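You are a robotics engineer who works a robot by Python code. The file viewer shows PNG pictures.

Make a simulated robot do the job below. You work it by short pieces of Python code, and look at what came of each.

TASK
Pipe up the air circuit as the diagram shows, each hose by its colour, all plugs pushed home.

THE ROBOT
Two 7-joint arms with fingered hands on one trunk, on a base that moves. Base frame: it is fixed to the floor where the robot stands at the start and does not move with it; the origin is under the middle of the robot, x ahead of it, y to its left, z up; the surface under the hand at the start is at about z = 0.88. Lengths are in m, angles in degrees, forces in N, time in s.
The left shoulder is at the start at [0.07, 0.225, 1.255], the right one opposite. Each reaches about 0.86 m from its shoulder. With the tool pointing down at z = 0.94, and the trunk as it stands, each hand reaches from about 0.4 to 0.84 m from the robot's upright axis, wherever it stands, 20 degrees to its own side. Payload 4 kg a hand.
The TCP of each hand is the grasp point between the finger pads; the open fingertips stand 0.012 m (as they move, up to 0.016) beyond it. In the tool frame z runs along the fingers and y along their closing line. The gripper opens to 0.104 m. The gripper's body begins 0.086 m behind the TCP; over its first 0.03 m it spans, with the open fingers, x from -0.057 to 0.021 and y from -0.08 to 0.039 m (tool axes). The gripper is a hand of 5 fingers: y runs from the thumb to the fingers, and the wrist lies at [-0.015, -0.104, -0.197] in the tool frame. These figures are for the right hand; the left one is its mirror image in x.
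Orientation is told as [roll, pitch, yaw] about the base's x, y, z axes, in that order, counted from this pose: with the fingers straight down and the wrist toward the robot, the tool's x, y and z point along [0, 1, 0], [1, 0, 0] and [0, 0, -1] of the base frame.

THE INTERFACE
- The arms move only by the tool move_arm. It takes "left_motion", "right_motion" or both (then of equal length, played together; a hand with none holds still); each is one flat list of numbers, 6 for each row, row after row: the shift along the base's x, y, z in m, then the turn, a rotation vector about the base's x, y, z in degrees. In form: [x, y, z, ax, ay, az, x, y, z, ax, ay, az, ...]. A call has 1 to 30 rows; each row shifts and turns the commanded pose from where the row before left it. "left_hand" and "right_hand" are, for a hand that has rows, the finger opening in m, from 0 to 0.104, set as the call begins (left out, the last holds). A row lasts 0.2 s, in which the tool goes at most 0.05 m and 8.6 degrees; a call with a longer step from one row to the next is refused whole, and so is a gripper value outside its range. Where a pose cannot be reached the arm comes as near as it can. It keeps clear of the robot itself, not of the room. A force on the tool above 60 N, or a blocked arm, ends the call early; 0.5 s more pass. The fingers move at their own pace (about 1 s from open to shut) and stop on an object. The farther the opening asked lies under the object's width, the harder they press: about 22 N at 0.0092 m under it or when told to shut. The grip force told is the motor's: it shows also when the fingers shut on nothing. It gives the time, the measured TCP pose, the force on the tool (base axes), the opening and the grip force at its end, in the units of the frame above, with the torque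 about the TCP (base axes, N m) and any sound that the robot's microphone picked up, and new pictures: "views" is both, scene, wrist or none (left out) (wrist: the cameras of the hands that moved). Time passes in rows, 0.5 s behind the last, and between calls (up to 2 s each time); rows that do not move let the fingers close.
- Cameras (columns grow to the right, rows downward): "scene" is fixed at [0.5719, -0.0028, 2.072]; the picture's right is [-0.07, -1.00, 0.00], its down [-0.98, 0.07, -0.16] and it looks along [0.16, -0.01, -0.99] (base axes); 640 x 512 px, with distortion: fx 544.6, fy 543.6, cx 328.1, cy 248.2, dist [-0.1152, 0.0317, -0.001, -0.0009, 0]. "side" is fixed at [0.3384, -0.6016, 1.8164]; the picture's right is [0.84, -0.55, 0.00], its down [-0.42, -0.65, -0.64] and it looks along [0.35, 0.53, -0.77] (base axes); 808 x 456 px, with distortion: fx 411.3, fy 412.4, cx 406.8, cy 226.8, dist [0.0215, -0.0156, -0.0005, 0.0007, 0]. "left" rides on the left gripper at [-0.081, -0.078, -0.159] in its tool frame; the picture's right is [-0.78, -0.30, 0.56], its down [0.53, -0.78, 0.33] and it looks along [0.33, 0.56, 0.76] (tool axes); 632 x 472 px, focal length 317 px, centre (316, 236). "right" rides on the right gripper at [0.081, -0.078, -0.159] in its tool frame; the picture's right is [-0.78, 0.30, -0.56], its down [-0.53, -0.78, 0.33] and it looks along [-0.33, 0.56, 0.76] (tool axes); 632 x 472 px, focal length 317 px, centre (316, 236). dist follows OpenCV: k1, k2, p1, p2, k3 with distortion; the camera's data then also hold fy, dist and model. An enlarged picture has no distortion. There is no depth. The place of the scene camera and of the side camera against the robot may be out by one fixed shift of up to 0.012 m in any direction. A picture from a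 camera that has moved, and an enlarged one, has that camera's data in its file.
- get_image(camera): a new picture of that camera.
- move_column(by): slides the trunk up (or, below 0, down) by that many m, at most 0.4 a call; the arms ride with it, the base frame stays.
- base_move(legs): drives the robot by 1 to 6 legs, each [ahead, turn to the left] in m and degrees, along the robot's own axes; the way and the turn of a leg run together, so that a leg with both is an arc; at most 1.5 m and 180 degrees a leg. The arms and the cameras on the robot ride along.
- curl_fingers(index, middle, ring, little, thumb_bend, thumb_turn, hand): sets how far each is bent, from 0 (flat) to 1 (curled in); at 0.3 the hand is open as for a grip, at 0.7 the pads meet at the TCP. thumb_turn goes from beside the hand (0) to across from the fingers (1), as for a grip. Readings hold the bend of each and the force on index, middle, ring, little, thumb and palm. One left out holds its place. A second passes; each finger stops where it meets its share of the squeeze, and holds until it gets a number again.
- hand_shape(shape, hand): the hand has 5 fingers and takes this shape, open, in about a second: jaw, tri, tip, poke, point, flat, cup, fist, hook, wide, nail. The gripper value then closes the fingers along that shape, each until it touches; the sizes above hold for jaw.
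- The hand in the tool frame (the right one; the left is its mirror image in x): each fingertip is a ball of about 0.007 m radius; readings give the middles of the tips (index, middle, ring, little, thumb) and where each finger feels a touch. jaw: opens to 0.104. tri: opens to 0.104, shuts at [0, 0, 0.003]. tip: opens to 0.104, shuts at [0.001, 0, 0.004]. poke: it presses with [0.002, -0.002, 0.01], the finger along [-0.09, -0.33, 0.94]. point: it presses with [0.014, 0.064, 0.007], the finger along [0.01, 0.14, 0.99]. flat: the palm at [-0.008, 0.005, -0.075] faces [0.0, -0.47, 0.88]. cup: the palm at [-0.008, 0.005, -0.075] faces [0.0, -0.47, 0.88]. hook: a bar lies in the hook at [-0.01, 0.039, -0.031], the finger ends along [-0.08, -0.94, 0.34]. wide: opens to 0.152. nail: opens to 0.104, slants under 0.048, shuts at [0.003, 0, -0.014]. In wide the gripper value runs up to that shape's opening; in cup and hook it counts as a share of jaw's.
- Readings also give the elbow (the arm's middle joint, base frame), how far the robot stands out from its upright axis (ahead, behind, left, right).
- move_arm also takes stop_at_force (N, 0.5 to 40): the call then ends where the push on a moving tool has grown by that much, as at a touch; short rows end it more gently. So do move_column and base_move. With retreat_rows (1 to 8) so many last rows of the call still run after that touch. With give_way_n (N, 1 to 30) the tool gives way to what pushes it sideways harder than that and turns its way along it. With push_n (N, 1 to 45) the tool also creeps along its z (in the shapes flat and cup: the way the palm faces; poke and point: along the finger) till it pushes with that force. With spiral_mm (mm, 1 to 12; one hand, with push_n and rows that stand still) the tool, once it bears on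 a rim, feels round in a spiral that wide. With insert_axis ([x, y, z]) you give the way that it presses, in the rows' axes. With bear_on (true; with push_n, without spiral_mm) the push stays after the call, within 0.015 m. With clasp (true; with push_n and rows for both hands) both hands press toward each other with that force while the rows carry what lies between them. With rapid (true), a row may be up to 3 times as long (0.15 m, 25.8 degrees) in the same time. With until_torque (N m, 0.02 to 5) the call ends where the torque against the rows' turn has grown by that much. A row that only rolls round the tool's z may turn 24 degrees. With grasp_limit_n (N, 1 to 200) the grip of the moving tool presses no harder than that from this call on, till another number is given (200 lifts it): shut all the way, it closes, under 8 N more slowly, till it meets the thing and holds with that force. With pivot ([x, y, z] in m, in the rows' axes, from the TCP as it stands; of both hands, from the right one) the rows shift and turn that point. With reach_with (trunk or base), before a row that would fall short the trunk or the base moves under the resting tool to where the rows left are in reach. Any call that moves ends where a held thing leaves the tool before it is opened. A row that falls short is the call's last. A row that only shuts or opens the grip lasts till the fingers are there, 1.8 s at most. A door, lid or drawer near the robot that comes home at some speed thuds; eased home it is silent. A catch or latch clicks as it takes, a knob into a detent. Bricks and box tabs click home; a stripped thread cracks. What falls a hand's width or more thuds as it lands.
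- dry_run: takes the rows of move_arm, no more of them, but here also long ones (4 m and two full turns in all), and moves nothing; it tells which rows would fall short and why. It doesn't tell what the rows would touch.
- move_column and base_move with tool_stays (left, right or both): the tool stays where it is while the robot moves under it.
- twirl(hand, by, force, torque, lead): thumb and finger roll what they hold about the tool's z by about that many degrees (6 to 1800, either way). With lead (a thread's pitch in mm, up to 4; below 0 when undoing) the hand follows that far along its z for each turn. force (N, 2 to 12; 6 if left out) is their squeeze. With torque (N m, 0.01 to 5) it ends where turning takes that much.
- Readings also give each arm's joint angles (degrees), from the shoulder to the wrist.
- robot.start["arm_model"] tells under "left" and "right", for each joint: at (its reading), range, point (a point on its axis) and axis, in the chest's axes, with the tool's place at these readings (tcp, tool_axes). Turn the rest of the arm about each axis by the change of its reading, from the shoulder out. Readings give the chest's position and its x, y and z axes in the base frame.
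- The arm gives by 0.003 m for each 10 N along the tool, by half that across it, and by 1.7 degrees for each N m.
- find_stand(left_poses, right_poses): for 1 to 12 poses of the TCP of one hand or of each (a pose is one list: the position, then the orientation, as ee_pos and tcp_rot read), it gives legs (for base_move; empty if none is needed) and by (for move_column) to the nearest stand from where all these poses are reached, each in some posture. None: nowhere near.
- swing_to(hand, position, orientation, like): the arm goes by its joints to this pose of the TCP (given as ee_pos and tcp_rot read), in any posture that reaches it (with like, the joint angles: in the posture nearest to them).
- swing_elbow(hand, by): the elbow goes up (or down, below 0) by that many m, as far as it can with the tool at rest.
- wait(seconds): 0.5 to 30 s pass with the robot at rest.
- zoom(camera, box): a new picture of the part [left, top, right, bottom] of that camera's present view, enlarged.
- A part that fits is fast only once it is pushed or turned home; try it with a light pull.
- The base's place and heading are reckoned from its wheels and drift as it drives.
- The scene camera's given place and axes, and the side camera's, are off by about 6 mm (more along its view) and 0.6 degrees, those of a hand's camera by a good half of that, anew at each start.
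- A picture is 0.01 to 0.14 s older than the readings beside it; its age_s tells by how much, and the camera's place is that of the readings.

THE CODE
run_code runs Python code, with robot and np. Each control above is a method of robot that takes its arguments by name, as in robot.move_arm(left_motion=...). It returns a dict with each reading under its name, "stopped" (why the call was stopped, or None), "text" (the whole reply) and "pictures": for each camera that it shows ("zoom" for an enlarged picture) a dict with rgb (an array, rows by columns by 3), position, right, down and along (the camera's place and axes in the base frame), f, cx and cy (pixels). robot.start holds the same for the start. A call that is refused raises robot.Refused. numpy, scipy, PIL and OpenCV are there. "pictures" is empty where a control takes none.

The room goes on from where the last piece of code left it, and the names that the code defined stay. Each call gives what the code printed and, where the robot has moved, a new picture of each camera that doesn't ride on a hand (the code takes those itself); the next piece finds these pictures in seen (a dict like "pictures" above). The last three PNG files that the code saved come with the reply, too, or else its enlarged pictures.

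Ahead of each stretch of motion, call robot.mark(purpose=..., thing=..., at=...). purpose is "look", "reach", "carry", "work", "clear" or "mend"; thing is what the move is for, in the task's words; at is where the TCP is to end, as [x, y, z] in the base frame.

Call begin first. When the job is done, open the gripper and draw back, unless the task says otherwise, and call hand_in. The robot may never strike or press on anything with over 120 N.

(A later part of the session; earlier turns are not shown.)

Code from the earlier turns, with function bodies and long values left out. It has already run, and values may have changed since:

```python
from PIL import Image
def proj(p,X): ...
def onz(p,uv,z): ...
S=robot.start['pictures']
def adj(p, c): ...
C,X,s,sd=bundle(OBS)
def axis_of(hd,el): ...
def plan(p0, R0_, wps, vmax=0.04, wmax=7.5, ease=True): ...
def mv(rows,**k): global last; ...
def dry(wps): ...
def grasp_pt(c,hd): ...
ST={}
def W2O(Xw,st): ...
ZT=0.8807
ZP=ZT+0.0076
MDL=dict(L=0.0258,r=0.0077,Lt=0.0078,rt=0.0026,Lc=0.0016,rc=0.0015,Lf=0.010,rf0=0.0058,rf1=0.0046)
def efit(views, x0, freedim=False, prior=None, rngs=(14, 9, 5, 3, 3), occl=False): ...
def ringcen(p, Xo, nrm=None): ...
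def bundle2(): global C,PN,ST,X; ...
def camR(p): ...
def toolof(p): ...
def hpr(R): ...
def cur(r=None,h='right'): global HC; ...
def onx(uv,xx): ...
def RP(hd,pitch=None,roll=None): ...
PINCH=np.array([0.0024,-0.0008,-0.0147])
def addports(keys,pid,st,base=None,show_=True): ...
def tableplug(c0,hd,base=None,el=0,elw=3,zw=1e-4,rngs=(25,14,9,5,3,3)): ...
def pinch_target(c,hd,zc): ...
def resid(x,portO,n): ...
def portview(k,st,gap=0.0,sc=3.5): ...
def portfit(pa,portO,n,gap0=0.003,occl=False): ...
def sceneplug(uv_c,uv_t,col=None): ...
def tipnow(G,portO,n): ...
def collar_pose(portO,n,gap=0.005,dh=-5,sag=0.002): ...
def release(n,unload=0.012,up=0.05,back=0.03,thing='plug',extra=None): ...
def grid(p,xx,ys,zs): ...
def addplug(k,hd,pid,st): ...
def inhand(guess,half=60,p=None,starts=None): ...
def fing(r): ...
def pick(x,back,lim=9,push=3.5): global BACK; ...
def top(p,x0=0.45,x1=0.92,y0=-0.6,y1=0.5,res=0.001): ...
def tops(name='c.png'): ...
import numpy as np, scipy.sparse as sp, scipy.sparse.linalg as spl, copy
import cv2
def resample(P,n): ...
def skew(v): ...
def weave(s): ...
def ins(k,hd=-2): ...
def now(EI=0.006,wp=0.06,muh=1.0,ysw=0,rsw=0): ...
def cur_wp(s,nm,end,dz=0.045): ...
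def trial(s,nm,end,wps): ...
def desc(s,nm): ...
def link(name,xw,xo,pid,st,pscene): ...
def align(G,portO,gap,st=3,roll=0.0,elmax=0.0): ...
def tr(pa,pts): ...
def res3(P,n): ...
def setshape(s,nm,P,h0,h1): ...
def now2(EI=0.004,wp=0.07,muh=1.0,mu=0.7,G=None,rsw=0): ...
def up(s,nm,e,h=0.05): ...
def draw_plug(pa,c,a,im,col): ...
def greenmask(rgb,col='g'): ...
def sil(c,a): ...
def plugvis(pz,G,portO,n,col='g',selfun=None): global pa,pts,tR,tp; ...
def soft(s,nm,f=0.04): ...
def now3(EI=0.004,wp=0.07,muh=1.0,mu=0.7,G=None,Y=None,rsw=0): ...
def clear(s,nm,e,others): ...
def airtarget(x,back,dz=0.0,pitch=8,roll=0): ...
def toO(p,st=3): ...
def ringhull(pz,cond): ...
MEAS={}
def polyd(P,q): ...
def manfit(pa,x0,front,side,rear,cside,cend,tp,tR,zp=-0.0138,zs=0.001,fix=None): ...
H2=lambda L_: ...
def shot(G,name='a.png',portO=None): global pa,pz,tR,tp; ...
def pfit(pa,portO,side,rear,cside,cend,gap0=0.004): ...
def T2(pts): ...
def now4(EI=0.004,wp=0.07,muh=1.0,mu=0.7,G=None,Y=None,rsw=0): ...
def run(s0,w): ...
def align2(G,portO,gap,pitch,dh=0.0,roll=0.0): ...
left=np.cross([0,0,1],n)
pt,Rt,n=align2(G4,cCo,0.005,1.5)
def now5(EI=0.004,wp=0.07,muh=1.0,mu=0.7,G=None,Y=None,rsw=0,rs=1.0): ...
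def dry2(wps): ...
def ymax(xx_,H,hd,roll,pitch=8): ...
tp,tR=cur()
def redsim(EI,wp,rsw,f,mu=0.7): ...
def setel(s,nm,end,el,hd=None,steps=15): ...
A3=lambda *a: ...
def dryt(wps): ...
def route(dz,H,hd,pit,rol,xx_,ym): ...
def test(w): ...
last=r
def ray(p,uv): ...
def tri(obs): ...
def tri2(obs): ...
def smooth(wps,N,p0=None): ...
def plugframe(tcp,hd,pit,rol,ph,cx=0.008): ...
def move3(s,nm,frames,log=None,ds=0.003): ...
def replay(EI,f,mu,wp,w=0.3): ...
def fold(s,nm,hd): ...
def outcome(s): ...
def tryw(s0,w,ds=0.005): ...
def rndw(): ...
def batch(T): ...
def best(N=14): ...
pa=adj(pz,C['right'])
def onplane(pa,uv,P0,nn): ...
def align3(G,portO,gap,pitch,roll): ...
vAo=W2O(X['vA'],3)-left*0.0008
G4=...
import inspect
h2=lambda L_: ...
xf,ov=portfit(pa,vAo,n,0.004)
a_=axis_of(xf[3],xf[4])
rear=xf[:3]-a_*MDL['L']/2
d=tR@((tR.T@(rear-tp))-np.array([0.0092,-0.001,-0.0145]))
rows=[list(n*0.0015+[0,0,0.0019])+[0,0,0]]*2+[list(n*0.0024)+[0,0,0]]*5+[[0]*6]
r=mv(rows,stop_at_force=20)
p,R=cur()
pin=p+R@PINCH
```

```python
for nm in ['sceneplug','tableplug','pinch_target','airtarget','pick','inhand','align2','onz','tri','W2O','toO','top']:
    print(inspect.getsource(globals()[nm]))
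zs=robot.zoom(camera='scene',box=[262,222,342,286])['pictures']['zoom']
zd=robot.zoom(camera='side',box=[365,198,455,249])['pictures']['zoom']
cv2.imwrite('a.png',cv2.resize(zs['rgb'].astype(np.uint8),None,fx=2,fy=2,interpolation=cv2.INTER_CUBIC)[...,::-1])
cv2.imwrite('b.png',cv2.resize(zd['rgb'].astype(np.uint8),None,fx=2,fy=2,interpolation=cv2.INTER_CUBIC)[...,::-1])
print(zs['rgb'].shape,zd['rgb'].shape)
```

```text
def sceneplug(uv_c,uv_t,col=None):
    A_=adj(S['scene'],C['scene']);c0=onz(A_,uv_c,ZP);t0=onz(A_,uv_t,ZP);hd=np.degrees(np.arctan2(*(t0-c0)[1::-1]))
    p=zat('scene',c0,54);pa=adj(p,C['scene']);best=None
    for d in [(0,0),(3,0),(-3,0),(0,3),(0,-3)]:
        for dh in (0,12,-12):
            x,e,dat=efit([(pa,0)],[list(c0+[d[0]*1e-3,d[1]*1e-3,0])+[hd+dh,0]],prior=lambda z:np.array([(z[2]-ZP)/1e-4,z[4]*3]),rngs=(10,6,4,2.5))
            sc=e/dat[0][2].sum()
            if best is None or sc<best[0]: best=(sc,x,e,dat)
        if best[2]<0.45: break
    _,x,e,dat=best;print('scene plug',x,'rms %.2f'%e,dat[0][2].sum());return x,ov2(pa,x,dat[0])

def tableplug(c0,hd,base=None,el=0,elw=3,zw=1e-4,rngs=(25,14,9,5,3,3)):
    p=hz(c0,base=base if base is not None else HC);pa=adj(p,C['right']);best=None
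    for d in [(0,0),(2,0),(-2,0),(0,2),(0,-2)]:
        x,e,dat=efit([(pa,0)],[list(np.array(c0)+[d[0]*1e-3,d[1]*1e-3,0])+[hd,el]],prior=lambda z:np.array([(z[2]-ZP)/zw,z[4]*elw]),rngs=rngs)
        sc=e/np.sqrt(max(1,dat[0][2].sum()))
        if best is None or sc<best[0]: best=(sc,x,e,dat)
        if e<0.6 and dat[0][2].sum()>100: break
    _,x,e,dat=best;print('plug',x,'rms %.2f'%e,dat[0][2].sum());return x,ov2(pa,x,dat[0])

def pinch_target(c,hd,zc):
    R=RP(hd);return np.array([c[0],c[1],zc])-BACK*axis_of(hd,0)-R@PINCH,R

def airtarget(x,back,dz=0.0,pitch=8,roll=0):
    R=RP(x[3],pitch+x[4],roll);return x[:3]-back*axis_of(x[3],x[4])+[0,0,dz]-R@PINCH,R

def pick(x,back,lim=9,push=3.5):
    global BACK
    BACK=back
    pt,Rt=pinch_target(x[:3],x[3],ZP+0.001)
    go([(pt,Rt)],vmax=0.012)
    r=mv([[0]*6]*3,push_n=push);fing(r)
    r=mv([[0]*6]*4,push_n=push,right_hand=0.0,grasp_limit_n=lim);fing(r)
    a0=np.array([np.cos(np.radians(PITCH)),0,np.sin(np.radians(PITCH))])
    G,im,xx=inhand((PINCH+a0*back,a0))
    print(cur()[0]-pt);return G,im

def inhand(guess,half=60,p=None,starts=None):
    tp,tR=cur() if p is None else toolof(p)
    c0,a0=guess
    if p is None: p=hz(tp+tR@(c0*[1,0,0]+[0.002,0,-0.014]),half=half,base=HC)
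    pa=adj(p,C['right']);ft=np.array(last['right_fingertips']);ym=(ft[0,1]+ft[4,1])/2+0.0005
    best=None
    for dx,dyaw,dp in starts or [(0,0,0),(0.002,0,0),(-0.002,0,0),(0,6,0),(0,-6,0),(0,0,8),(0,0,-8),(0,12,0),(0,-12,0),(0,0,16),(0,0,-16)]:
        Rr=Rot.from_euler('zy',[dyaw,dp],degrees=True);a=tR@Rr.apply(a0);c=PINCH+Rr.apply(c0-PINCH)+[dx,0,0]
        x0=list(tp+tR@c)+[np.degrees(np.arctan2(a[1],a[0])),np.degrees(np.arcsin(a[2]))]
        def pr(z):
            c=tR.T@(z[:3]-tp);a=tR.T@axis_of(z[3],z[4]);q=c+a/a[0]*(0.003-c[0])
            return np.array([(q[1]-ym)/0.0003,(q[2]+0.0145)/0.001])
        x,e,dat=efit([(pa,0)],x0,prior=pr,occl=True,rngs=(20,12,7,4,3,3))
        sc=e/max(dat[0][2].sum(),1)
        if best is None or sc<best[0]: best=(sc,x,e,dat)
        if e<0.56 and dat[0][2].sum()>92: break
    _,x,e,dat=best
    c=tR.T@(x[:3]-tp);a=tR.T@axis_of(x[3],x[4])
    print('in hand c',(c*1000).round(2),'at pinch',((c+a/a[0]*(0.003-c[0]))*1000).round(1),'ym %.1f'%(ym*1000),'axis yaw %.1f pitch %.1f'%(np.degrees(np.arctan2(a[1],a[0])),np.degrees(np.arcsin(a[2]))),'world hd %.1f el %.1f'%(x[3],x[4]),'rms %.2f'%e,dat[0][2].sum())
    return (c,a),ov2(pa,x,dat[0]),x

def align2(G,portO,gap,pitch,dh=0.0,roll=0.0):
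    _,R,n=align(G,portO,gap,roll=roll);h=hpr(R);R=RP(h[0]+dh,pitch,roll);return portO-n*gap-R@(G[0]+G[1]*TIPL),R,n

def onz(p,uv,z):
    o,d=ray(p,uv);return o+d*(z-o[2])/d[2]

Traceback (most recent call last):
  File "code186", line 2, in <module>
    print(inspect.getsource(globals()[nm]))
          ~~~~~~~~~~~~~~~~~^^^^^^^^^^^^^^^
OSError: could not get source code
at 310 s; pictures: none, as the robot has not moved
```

```python
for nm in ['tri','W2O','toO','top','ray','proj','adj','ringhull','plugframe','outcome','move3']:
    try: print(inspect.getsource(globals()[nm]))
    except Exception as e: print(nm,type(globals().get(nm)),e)
zs=robot.zoom(camera='scene',box=[262,222,342,286])['pictures']['zoom']
zd=robot.zoom(camera='side',box=[365,198,455,249])['pictures']['zoom']
cv2.imwrite('a.png',cv2.resize(zs['rgb'].astype(np.uint8),None,fx=2,fy=2,interpolation=cv2.INTER_CUBIC)[...,::-1])
cv2.imwrite('b.png',cv2.resize(zd['rgb'].astype(np.uint8),None,fx=2,fy=2,interpolation=cv2.INTER_CUBIC)[...,::-1])
print(zs['rgb'].shape,zd['rgb'].shape)
```

```text
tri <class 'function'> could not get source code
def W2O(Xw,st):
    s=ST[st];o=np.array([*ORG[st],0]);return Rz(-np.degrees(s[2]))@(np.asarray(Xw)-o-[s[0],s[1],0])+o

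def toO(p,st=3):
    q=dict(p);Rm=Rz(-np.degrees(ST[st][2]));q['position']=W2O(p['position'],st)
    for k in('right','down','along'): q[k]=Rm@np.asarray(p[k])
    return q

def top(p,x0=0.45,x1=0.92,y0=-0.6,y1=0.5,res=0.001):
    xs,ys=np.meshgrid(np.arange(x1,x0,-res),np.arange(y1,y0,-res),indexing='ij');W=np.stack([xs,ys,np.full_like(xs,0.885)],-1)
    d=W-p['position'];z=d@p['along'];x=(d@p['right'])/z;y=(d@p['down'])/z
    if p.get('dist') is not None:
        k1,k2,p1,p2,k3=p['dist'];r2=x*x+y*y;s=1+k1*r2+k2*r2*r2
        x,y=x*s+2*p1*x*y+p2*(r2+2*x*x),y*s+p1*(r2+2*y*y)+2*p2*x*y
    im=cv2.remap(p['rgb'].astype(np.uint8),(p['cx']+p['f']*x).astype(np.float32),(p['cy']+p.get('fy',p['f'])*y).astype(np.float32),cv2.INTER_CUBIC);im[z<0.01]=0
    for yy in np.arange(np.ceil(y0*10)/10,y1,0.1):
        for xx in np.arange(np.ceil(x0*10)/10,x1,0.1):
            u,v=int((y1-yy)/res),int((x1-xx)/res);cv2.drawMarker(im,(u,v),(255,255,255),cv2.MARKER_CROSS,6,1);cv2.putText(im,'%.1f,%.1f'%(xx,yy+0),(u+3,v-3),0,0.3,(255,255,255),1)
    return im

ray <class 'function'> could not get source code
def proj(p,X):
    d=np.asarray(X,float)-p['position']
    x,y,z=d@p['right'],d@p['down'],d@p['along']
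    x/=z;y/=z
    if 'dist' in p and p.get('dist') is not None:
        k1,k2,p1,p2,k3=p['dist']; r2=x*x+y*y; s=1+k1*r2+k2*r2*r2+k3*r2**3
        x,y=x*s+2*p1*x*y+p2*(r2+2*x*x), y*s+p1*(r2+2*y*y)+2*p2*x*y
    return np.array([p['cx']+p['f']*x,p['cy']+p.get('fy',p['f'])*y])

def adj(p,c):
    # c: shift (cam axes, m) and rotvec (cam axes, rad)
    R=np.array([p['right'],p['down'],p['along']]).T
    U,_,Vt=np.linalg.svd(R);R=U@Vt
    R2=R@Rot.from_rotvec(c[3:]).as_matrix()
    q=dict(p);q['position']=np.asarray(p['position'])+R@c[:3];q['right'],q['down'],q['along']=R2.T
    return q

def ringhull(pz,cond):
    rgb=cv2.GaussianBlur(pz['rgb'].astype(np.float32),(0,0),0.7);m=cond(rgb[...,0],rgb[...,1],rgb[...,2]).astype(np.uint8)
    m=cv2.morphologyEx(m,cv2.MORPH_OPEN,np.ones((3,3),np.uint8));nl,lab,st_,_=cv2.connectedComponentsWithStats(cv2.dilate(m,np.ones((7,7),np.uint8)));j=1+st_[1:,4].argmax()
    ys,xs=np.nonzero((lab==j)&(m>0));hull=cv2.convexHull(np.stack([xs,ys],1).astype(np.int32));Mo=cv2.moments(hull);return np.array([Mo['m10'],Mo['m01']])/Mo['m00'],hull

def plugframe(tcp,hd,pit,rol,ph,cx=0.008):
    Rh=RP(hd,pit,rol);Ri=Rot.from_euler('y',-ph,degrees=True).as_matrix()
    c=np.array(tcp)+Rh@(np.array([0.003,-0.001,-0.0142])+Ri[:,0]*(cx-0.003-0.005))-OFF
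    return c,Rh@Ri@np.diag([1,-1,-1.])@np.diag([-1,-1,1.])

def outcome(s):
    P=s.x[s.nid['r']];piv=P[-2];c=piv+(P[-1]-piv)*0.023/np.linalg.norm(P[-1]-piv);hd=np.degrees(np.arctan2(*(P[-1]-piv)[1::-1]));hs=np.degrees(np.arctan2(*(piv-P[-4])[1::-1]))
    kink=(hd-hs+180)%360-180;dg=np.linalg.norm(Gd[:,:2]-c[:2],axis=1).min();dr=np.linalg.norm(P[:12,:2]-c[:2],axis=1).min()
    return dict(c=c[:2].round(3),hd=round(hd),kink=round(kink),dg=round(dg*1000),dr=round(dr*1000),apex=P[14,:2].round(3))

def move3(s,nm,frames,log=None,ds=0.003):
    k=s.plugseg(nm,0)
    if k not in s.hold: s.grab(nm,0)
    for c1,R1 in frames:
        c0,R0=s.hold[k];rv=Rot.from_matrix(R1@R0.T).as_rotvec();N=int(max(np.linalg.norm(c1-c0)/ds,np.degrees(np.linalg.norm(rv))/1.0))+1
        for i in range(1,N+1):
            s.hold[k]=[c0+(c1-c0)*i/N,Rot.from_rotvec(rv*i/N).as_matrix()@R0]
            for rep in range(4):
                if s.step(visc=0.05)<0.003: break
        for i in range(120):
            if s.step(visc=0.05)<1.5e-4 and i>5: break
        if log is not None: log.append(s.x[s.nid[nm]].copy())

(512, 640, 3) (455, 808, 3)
at 310 s; pictures: a.png, b.png
```

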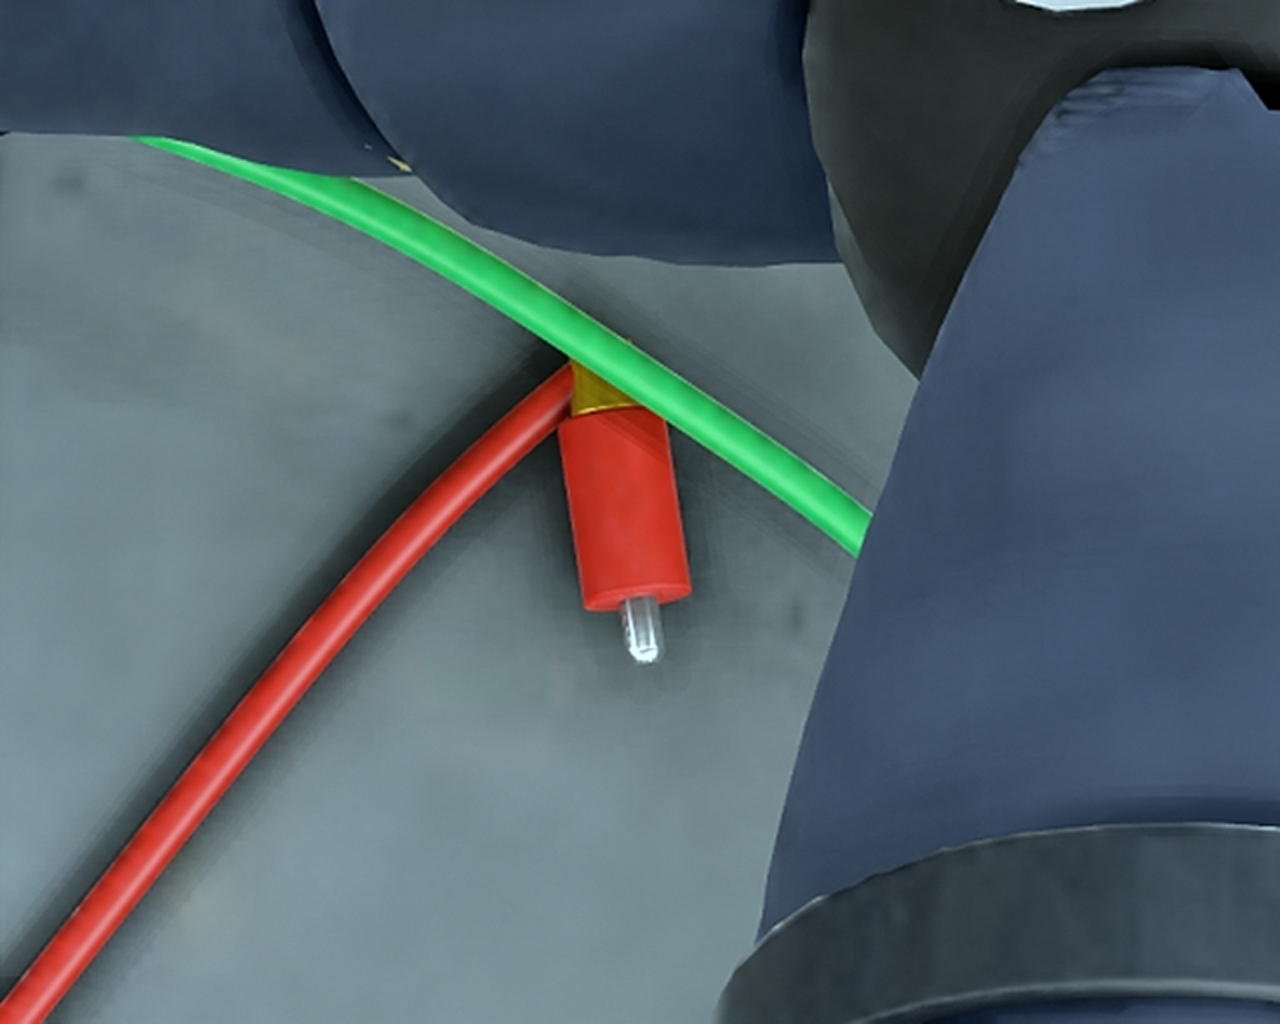

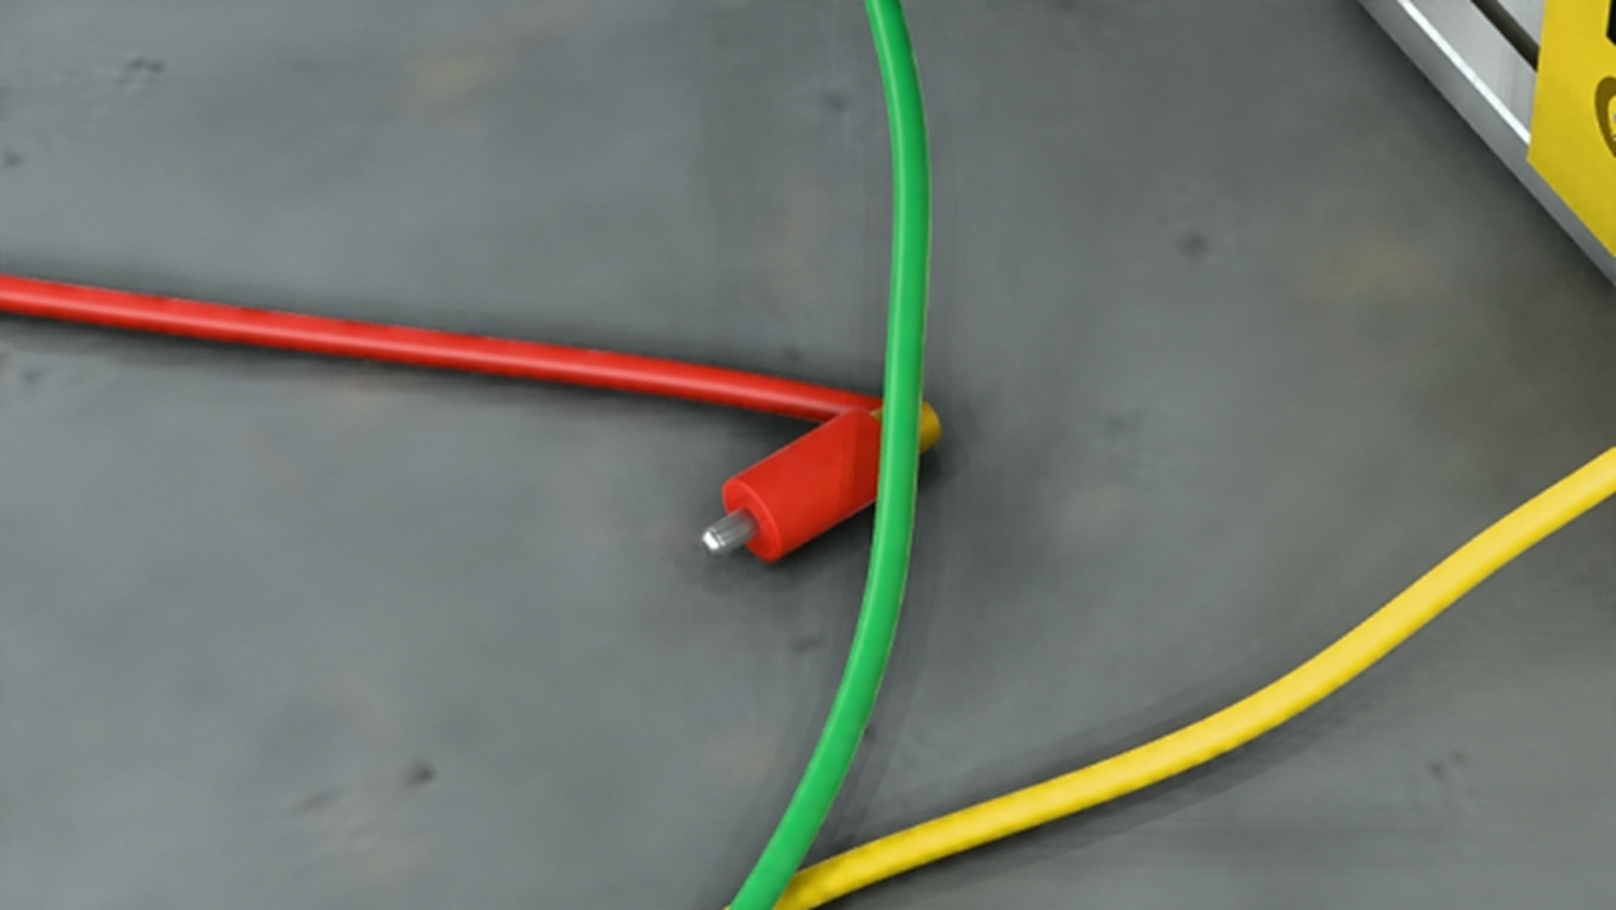

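```python
zsa=adj(zs,C['scene']);zda=adj(zd,C['side'])
S['scene']=robot.get_image(camera='scene')['pictures']['scene']
c0=onz(zsa,(624/2,508/2),ZP);t0=onz(zsa,(645/2,660/2),ZP);print(c0,t0)
hd0=np.degrees(np.arctan2(*(t0-c0)[1::-1]));print(hd0)
x2,e,dat=efit([(zsa,0),(zda,0)],list(c0)+[hd0,0],prior=lambda z:np.array([(z[2]-ZP)/1e-3,z[4]*3]),rngs=(10,6,4,2.5));print(x2,e)
redpx=[(565,385),(500,440),(440,500),(350,600),(250,715),(150,840),(20,1005)]
RH=np.array([onz(zsa,np.array(q)/2,ZT+0.003) for q in redpx]);print(RH.round(4))
# green hose: triangulate by nearest ray
gs=[(160,140),(330,195),(450,258),(600,350),(700,420),(860,530)]
gd=np.array([(885,5),(905,100),(911,200),(908,300),(902,400),(893,520),(880,620),(850,720),(800,830),(760,905)],float)/2
from scipy.interpolate import CubicSpline
sp_=CubicSpline(np.arange(len(gd)),gd)(np.linspace(0,len(gd)-1,400))
GH=[]
for q in gs:
    best=None
    for z in np.arange(0.882,0.94,0.0005):
        P_=onz(zsa,np.array(q)/2,z);d_=np.linalg.norm(sp_-proj(zda,P_),axis=1).min()
        if best is None or d_<best[0]: best=(d_,P_)
    GH.append(best[1]);print(round(best[0],1),best[1].round(4))
GH=np.array(GH)
a2=axis_of(x2[3],0);l2=np.cross([0,0,1],a2)
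for nm,H in(('red',RH),('green',GH)):
    print(nm,((H-x2[:3])@np.array([a2,l2,[0,0,1]]).T*1000).round(1).tolist())
```

```text
[0.7547 0.0358 0.8883] [0.7334 0.0344 0.8883]
-176.20523551668825
[   0.7548    0.0359    0.8884 -175.7271   -0.1052] 0.5662843921451645
[[0.7733 0.0429 0.8837]
 [0.7663 0.0524 0.8837]
 [0.7585 0.0612 0.8837]
 [0.7455 0.0745 0.8837]
 [0.7306 0.0893 0.8837]
 [0.7143 0.1041 0.8837]
 [0.693  0.1232 0.8837]]
3.9 [0.8126 0.097  0.882 ]
0.1 [0.7974 0.072  0.9095]
0.1 [0.787  0.0562 0.9115]
0.2 [0.7731 0.0368 0.91  ]
0.1 [0.7635 0.0241 0.904 ]
0.4 [0.7472 0.0035 0.9005]
red [[-19.0, -5.6, -4.7], [-12.7, -15.6, -4.7], [-5.6, -25.0, -4.7], [6.3, -39.3, -4.7], [20.1, -55.1, -4.7], [35.2, -71.0, -4.7], [55.1, -91.7, -4.7]]
green [[-62.2, -56.6, -6.4], [-45.2, -32.8, 21.1], [-33.7, -17.8, 23.1], [-18.3, 0.5, 21.6], [-7.8, 12.4, 15.6], [10.0, 31.7, 12.1]]
at 310 s; pictures: none, as the robot has not moved
```

```python
c2=W2O(x2[:3],3);hd2=x2[3]-np.degrees(ST[3][2]);print(c2,hd2,ST[3])
tIo=W2O(X['tI'],3);print('tI',tIo,MEAS.get('tI'))
p,R=cur()
def hov(along,up,hd=hd2,c=c2,roll=0):
    Rh=RP(hd,8,roll);return (np.array([c[0],c[1],ZP+up])+along*axis_of(hd,0)-Rh@PINCH,Rh)
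W=[(p-n*0.003+[0,0,0.022],R),(np.array([0.838,0.158,0.962]),RP(-8,8,-17)),(np.array([0.80,0.11,0.975]),RP(-45,8,-12)),(np.array([0.765,0.06,0.965]),RP(-110,8,-5)),hov(0.018,0.045)]
print(test(W))
W2=W+[hov(0.015,0.004),hov(-0.001,0.001),hov(0.02,0.008),(np.array([0.735,0.03,0.94]),RP(-150,8,0)),(np.array([0.76,0.02,0.96]),RP(-85,8,0)),(np.array([0.80,0.005,0.93]),RP(-3,8,0)),(np.array([0.872,0.003,0.911]),RP(-3,8,0))]
print(test(W2));dry(W2)
```

```text
[0.7584 0.0413 0.8884] -175.83752488632493 [-0.004  -0.0063  0.0019]
tI [0.8929 0.0053 0.9255] [0.8917 0.0051 0.9255]
ok
ok
every row is in reach
right fingertips at the last pose, as now bent (base frame): [[0.887, -0.006, 0.927], [0.868, 0.006, 0.97], [0.85, 0.009, 0.975], [0.838, 0.011, 0.977], [0.885, 0.014, 0.929]]
at 310 s; pictures: scene, side
```

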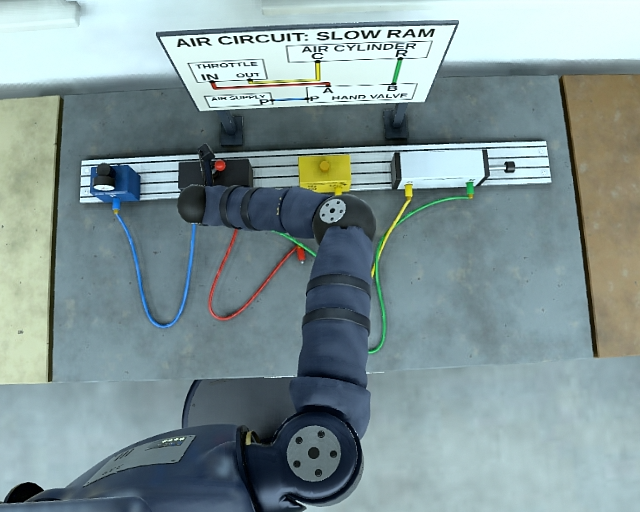

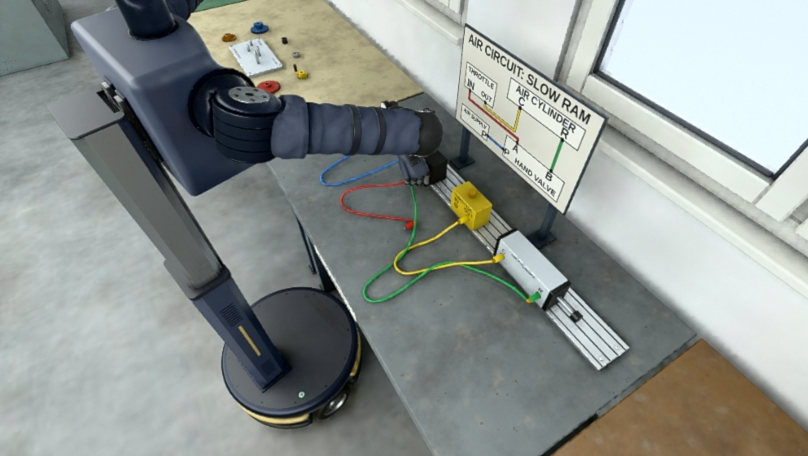

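```python
r=release(n,0.009,thing='red plug at valve port A',extra=[W[1]])
robot.mark(purpose='reach',thing='free red plug',at=[float(v) for v in hov(-0.001,0.001)[0]])
rows=plan(*cur(),W[2:],0.04,7.8);print(len(rows))
r=mv(rows,right_hand=0.017);fing(r)
p,R=cur()
xp,ov=tableplug(c2,hd2)
Image.fromarray(np.asarray(ov).astype(np.uint8)).save('a.png')
Image.fromarray(HC['rgb'].astype(np.uint8)).resize((1264,944)).save('b.png')
```

```text
t 311.1 stopped None pos [0.8669 0.167  0.9095] head -3.2 pitch 8.3 roll -16.6 F [-6.4, -1.1, -1.2] T [-0.01, -0.03, -0.1] gap 0.0046 grip 10.2 ff [12.1, 0.1, 0.0, 0.0, 7.6, 0.0]
   q [70.7, 24.9, -109.6, 81.2, -117.2, 79.3, -6.5] elbow [0.7348, -0.0434, 1.2794] chest [0.3161, 0.2267, 1.3881]
   >> right joints allow a turn about the tool's z of: [210.0, -70.0]
t 314.9 stopped None pos [0.8418 0.1587 0.9649] head -7.7 pitch 8.1 roll -16.8 F [-0.9, 0.4, -0.3] T [0.0, -0.01, 0.01] gap 0.0269 grip 0.1 ff [0.1, 0.0, 0.1, 0.0, 0.1, 0.0]
   q [75.1, 30.0, -107.4, 94.0, -114.2, 86.7, 1.6] elbow [0.735, -0.0678, 1.3055] chest [0.3166, 0.2269, 1.3881]
   >> right joints allow a turn about the tool's z of: [190.0, -70.0]
23
t 319.9 stopped None pos [0.7424 0.0402 0.9181] head -176.0 pitch 7.9 roll -0.3 F [0.1, -1.2, -0.3] T [0.01, -0.01, -0.02] gap 0.0164 grip 0.1 ff [0.1, 0.0, 0.0, 0.0, 0.0, 0.0]
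   q [48.2, 65.6, -85.4, 96.4, -68.1, 46.1, 108.3] elbow [0.6023, -0.2431, 1.2776] chest [0.3158, 0.2268, 1.3793]
   >> right joints allow a turn about the tool's z of: [30.0, -260.0]
   tips [0.0036, 0.0157, -0.0128] [0.0016, -0.0155, -0.0149] touch None meanF None
plug [   0.7602    0.0411    0.8883 -175.9257   -0.0034] rms 0.72 78
at 320 s; pictures: scene, side, a.png, b.png
```

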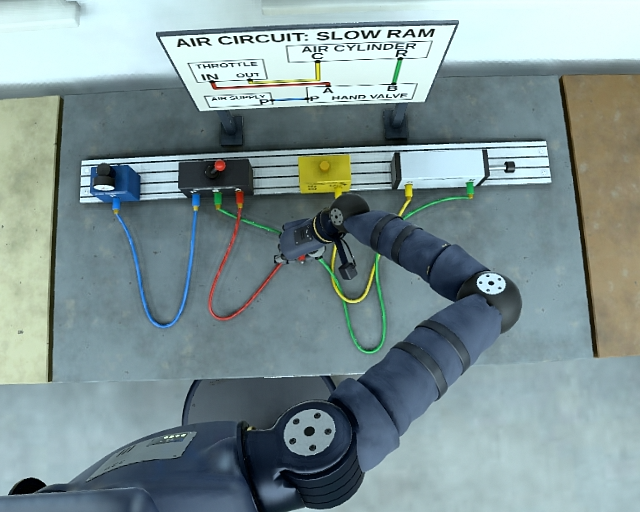

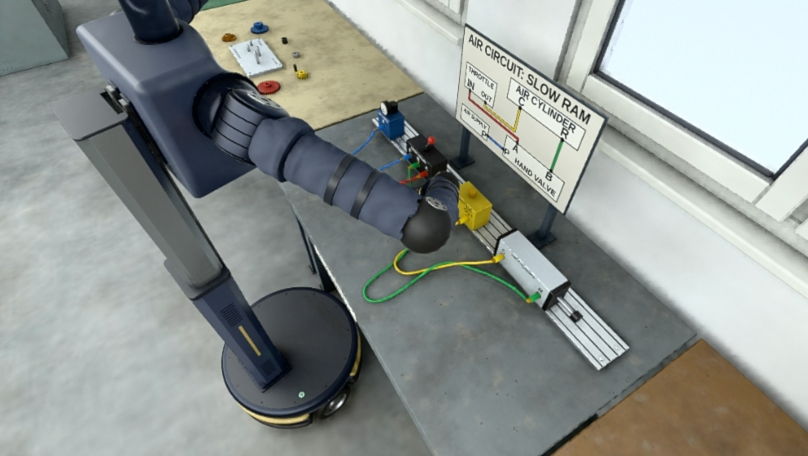

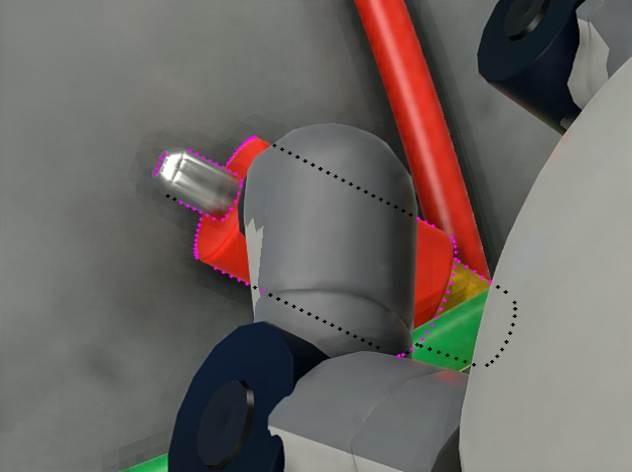

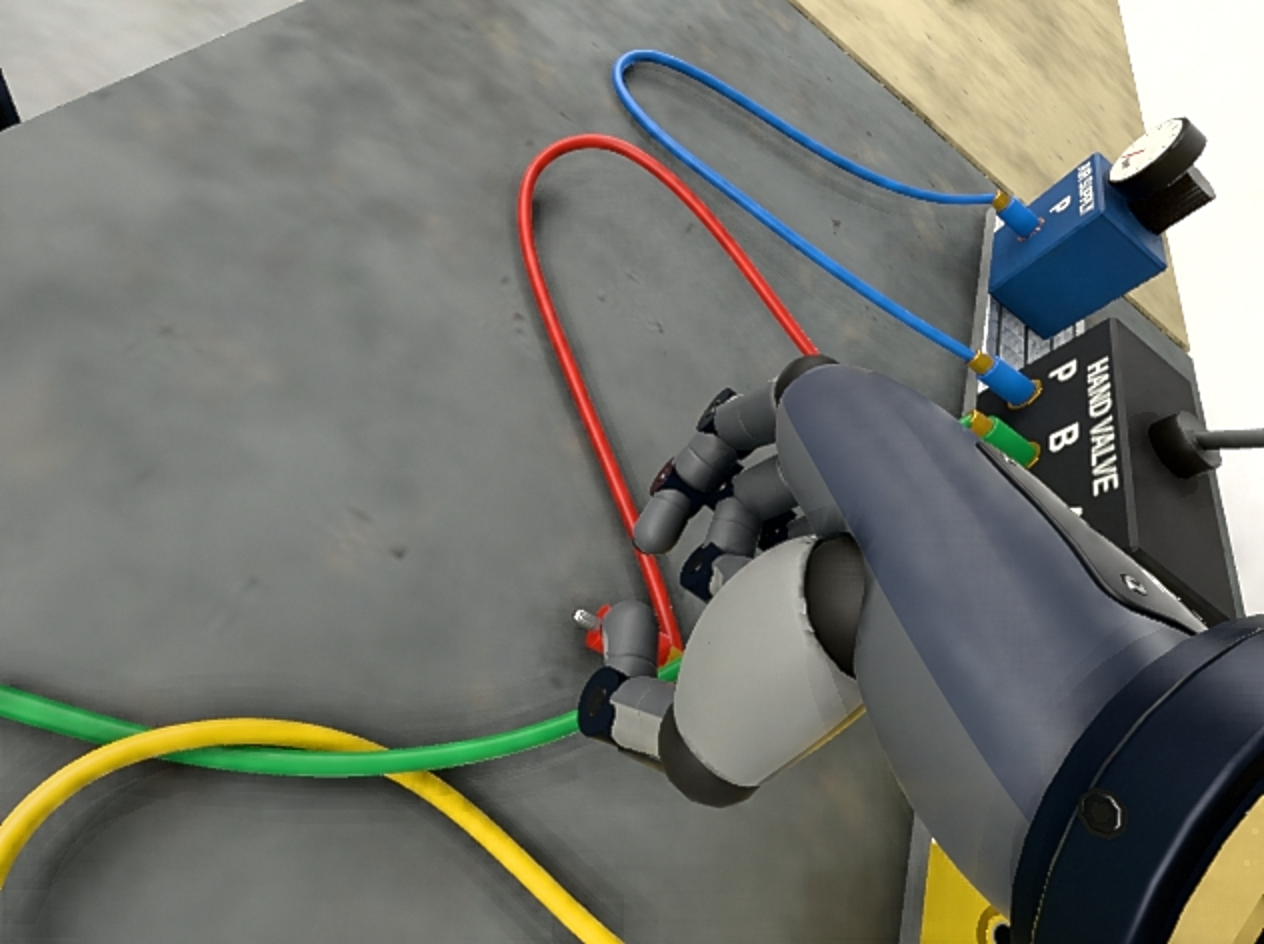

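```python
c2=xp[:3].copy();hd2=xp[3]
Wd=[hov(0.0155,0.012,hd2,c2),hov(0.011,0.0035,hd2,c2),hov(-0.0015,0.002,hd2,c2)]
rows=smooth(Wd,7)
r=mv(np.vstack([rows,np.zeros((1,6))]));fing(r)
p,R=cur();pin=p+R@PINCH;a2=axis_of(hd2,0);l2=np.cross([0,0,1],a2)
print('pinch rel plug',((pin-c2)@np.array([a2,l2,[0,0,1]]).T*1000).round(1))
xq,ov=tableplug(c2,hd2)
Image.fromarray(np.asarray(ov).astype(np.uint8)).resize((1264,944)).save('a.png')
print('pinch rel plug',((pin-xq[:3])@np.array([a2,l2,[0,0,1]]).T*1000).round(1))
Image.fromarray(HC['rgb'].astype(np.uint8)).resize((1264,944)).save('b.png')
```

```text
max step 0.014 m 0.1 deg
t 322.0 stopped None pos [0.7608 0.0391 0.8755] head -175.9 pitch 8.2 roll -0.2 F [-1.0, -0.8, 1.6] T [0.0, -0.01, -0.04] gap 0.0172 grip 0.0 ff [0.0, 0.0, 0.0, 0.0, 0.1, 0.0]
   q [45.4, 58.8, -84.5, 84.7, -64.8, 47.1, 101.1] elbow [0.6128, -0.2205, 1.2506] chest [0.3155, 0.2268, 1.3793]
   >> right joints allow a turn about the tool's z of: [30.0, -260.0]
   tips [0.0036, 0.0157, -0.0128] [0.003, -0.017, -0.0148] touch None meanF None
pinch rel plug [0.3 1.3 2.5]
plug [   0.7615    0.0406    0.8883 -177.7879   -0.036 ] rms 0.41 32
pinch rel plug [1.6 0.7 2.4]
at 322 s; pictures: scene, side, a.png, b.png
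```

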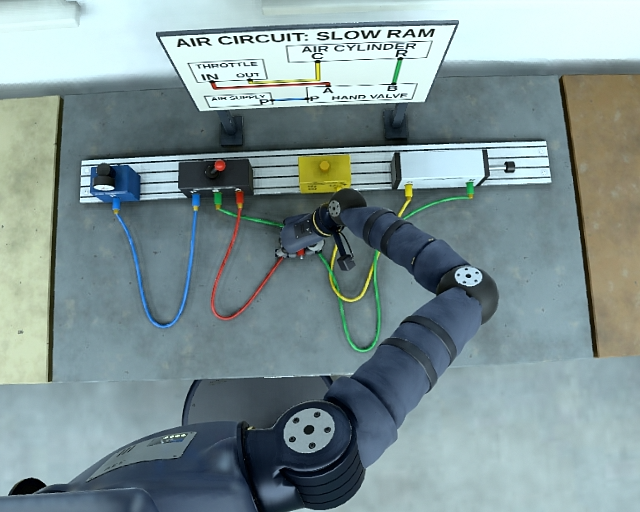

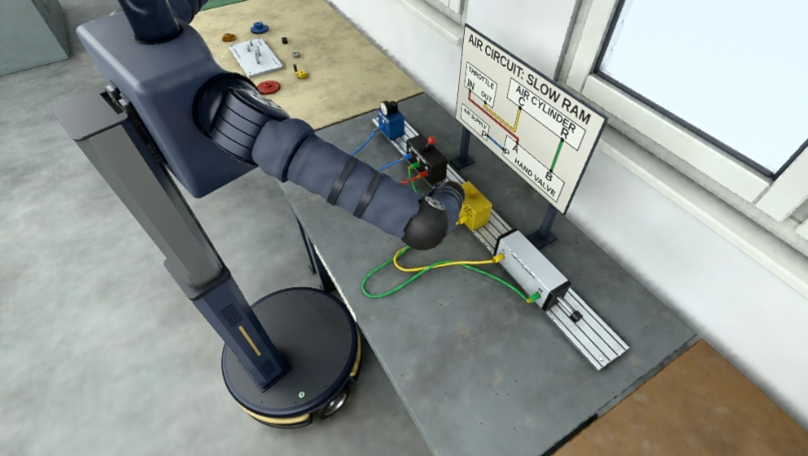

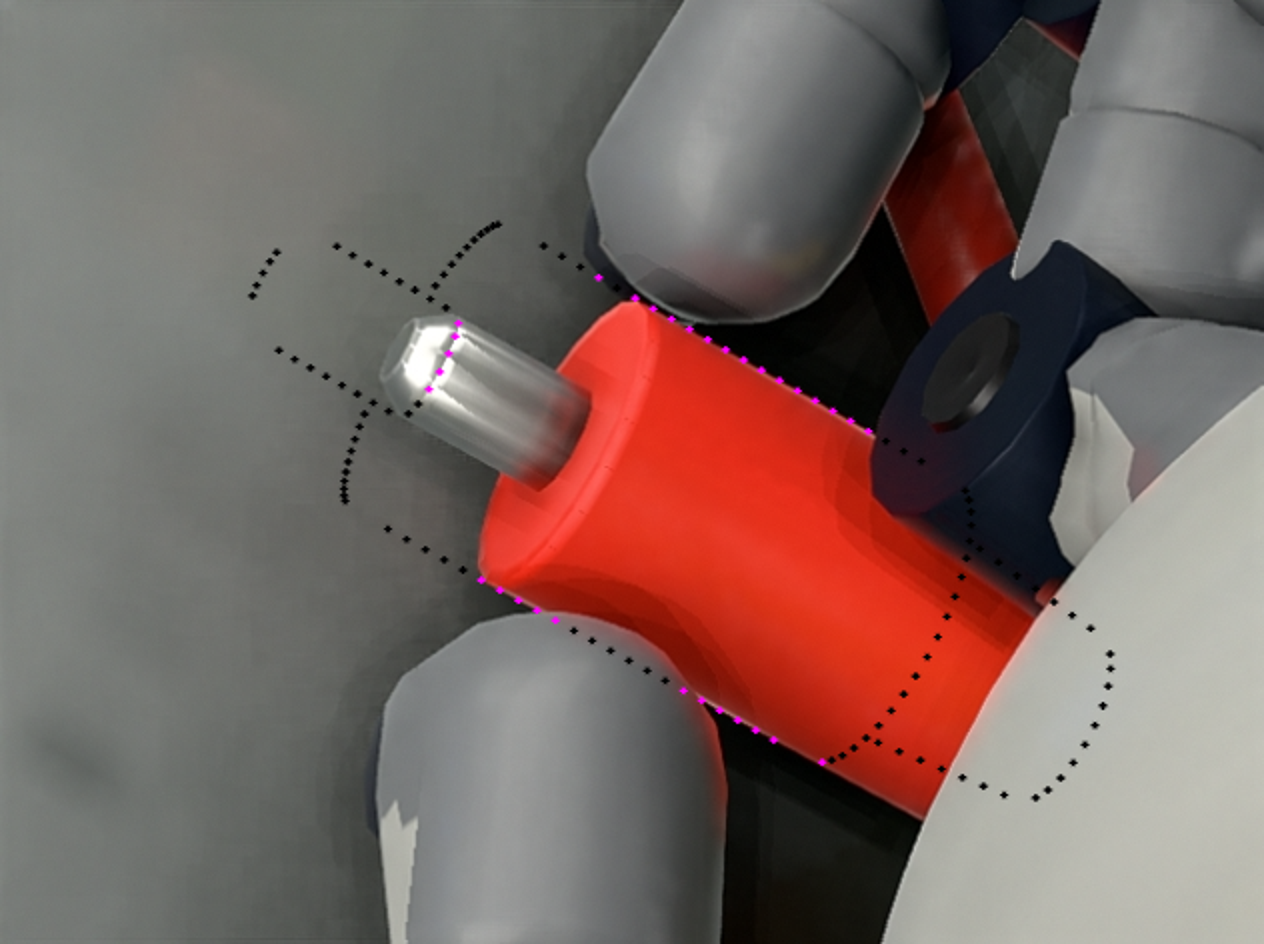

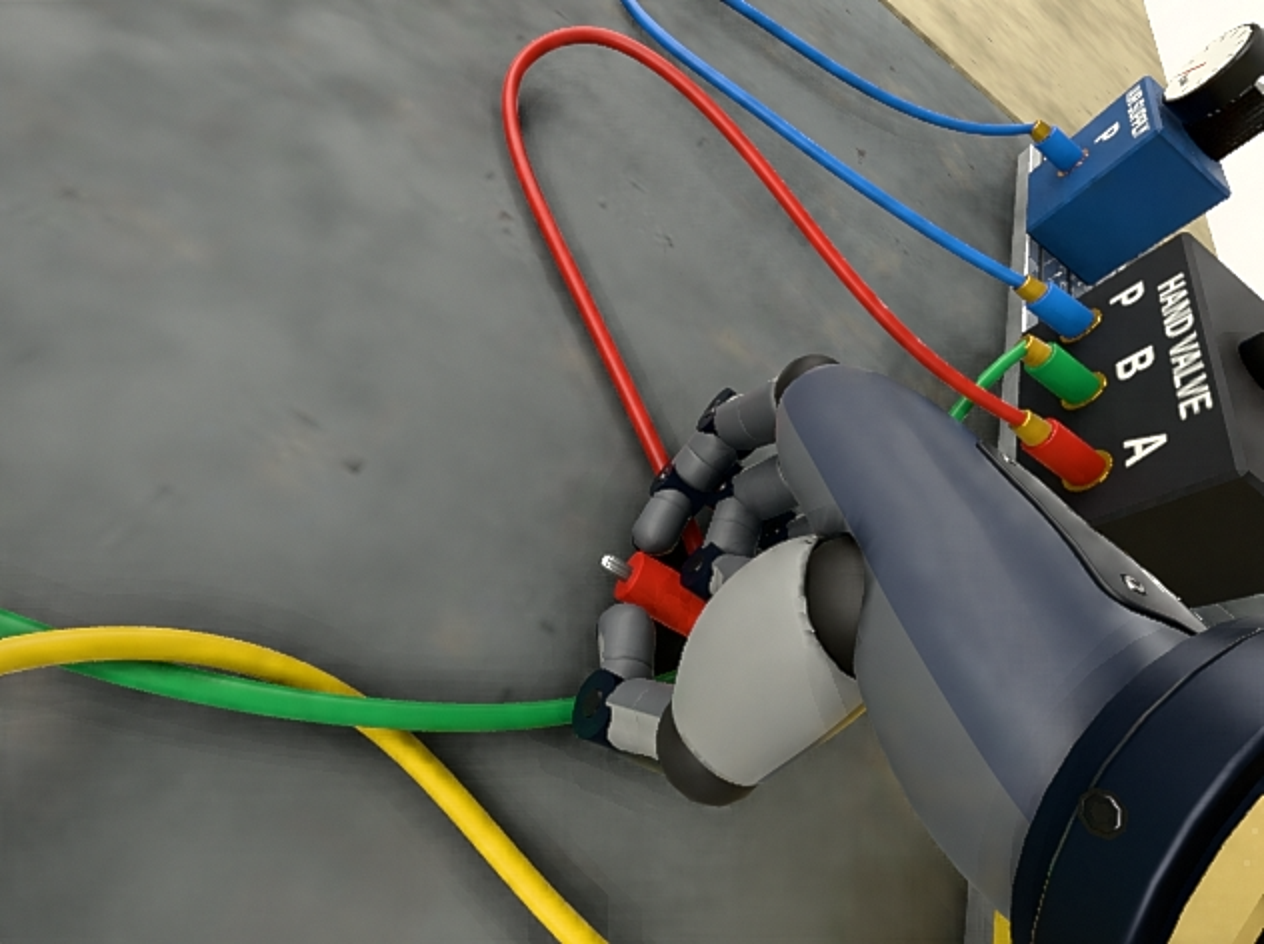

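```python
xq,ov=tableplug(c2-a2*0.0085,-177.5)
Image.fromarray(np.asarray(ov).astype(np.uint8)).resize((1264,944)).save('a.png')
a2=axis_of(xq[3],0);l2=np.cross([0,0,1],a2);Mx=np.array([a2,l2,[0,0,1]]).T
print('pinch rel plug',((pin-xq[:3])@Mx*1000).round(1))
HCa=adj(HC,C['right'])
for q in [(695,540),(660,465),(620,380),(580,290)]:
    print(q,((onz(HCa,np.array(q)/2,ZT+0.003)-xq[:3])@Mx*1000).round(1))
ft=np.array(last['right_fingertips'])
for i in range(5): print(i,((p+R@ft[i]-xq[:3])@Mx*1000).round(1))
zs=robot.zoom(camera='scene',box=[262,222,342,286])['pictures']['zoom']
cv2.imwrite('b.png',cv2.resize(zs['rgb'].astype(np.uint8),None,fx=2,fy=2,interpolation=cv2.INTER_CUBIC)[...,::-1])
```

```text
plug [   0.769     0.0409    0.8883 -177.7745   -0.1306] rms 0.52 78
pinch rel plug [9.1 0.8 2.5]
(695, 540) [ -5.3 -24.6  -4.6]
(660, 465) [ 14.8 -43.1  -4.6]
(620, 380) [ 39.2 -65.4  -4.6]
(580, 290) [ 66.4 -91.6  -4.6]
0 [ 11.  -15.7   0.7]
1 [-6.3  3.2 32.9]
2 [-23.6   6.1  38.2]
3 [-37.3   6.2  42.8]
4 [ 9.2 17.   2.6]
at 322 s; pictures: a.png, b.png
```

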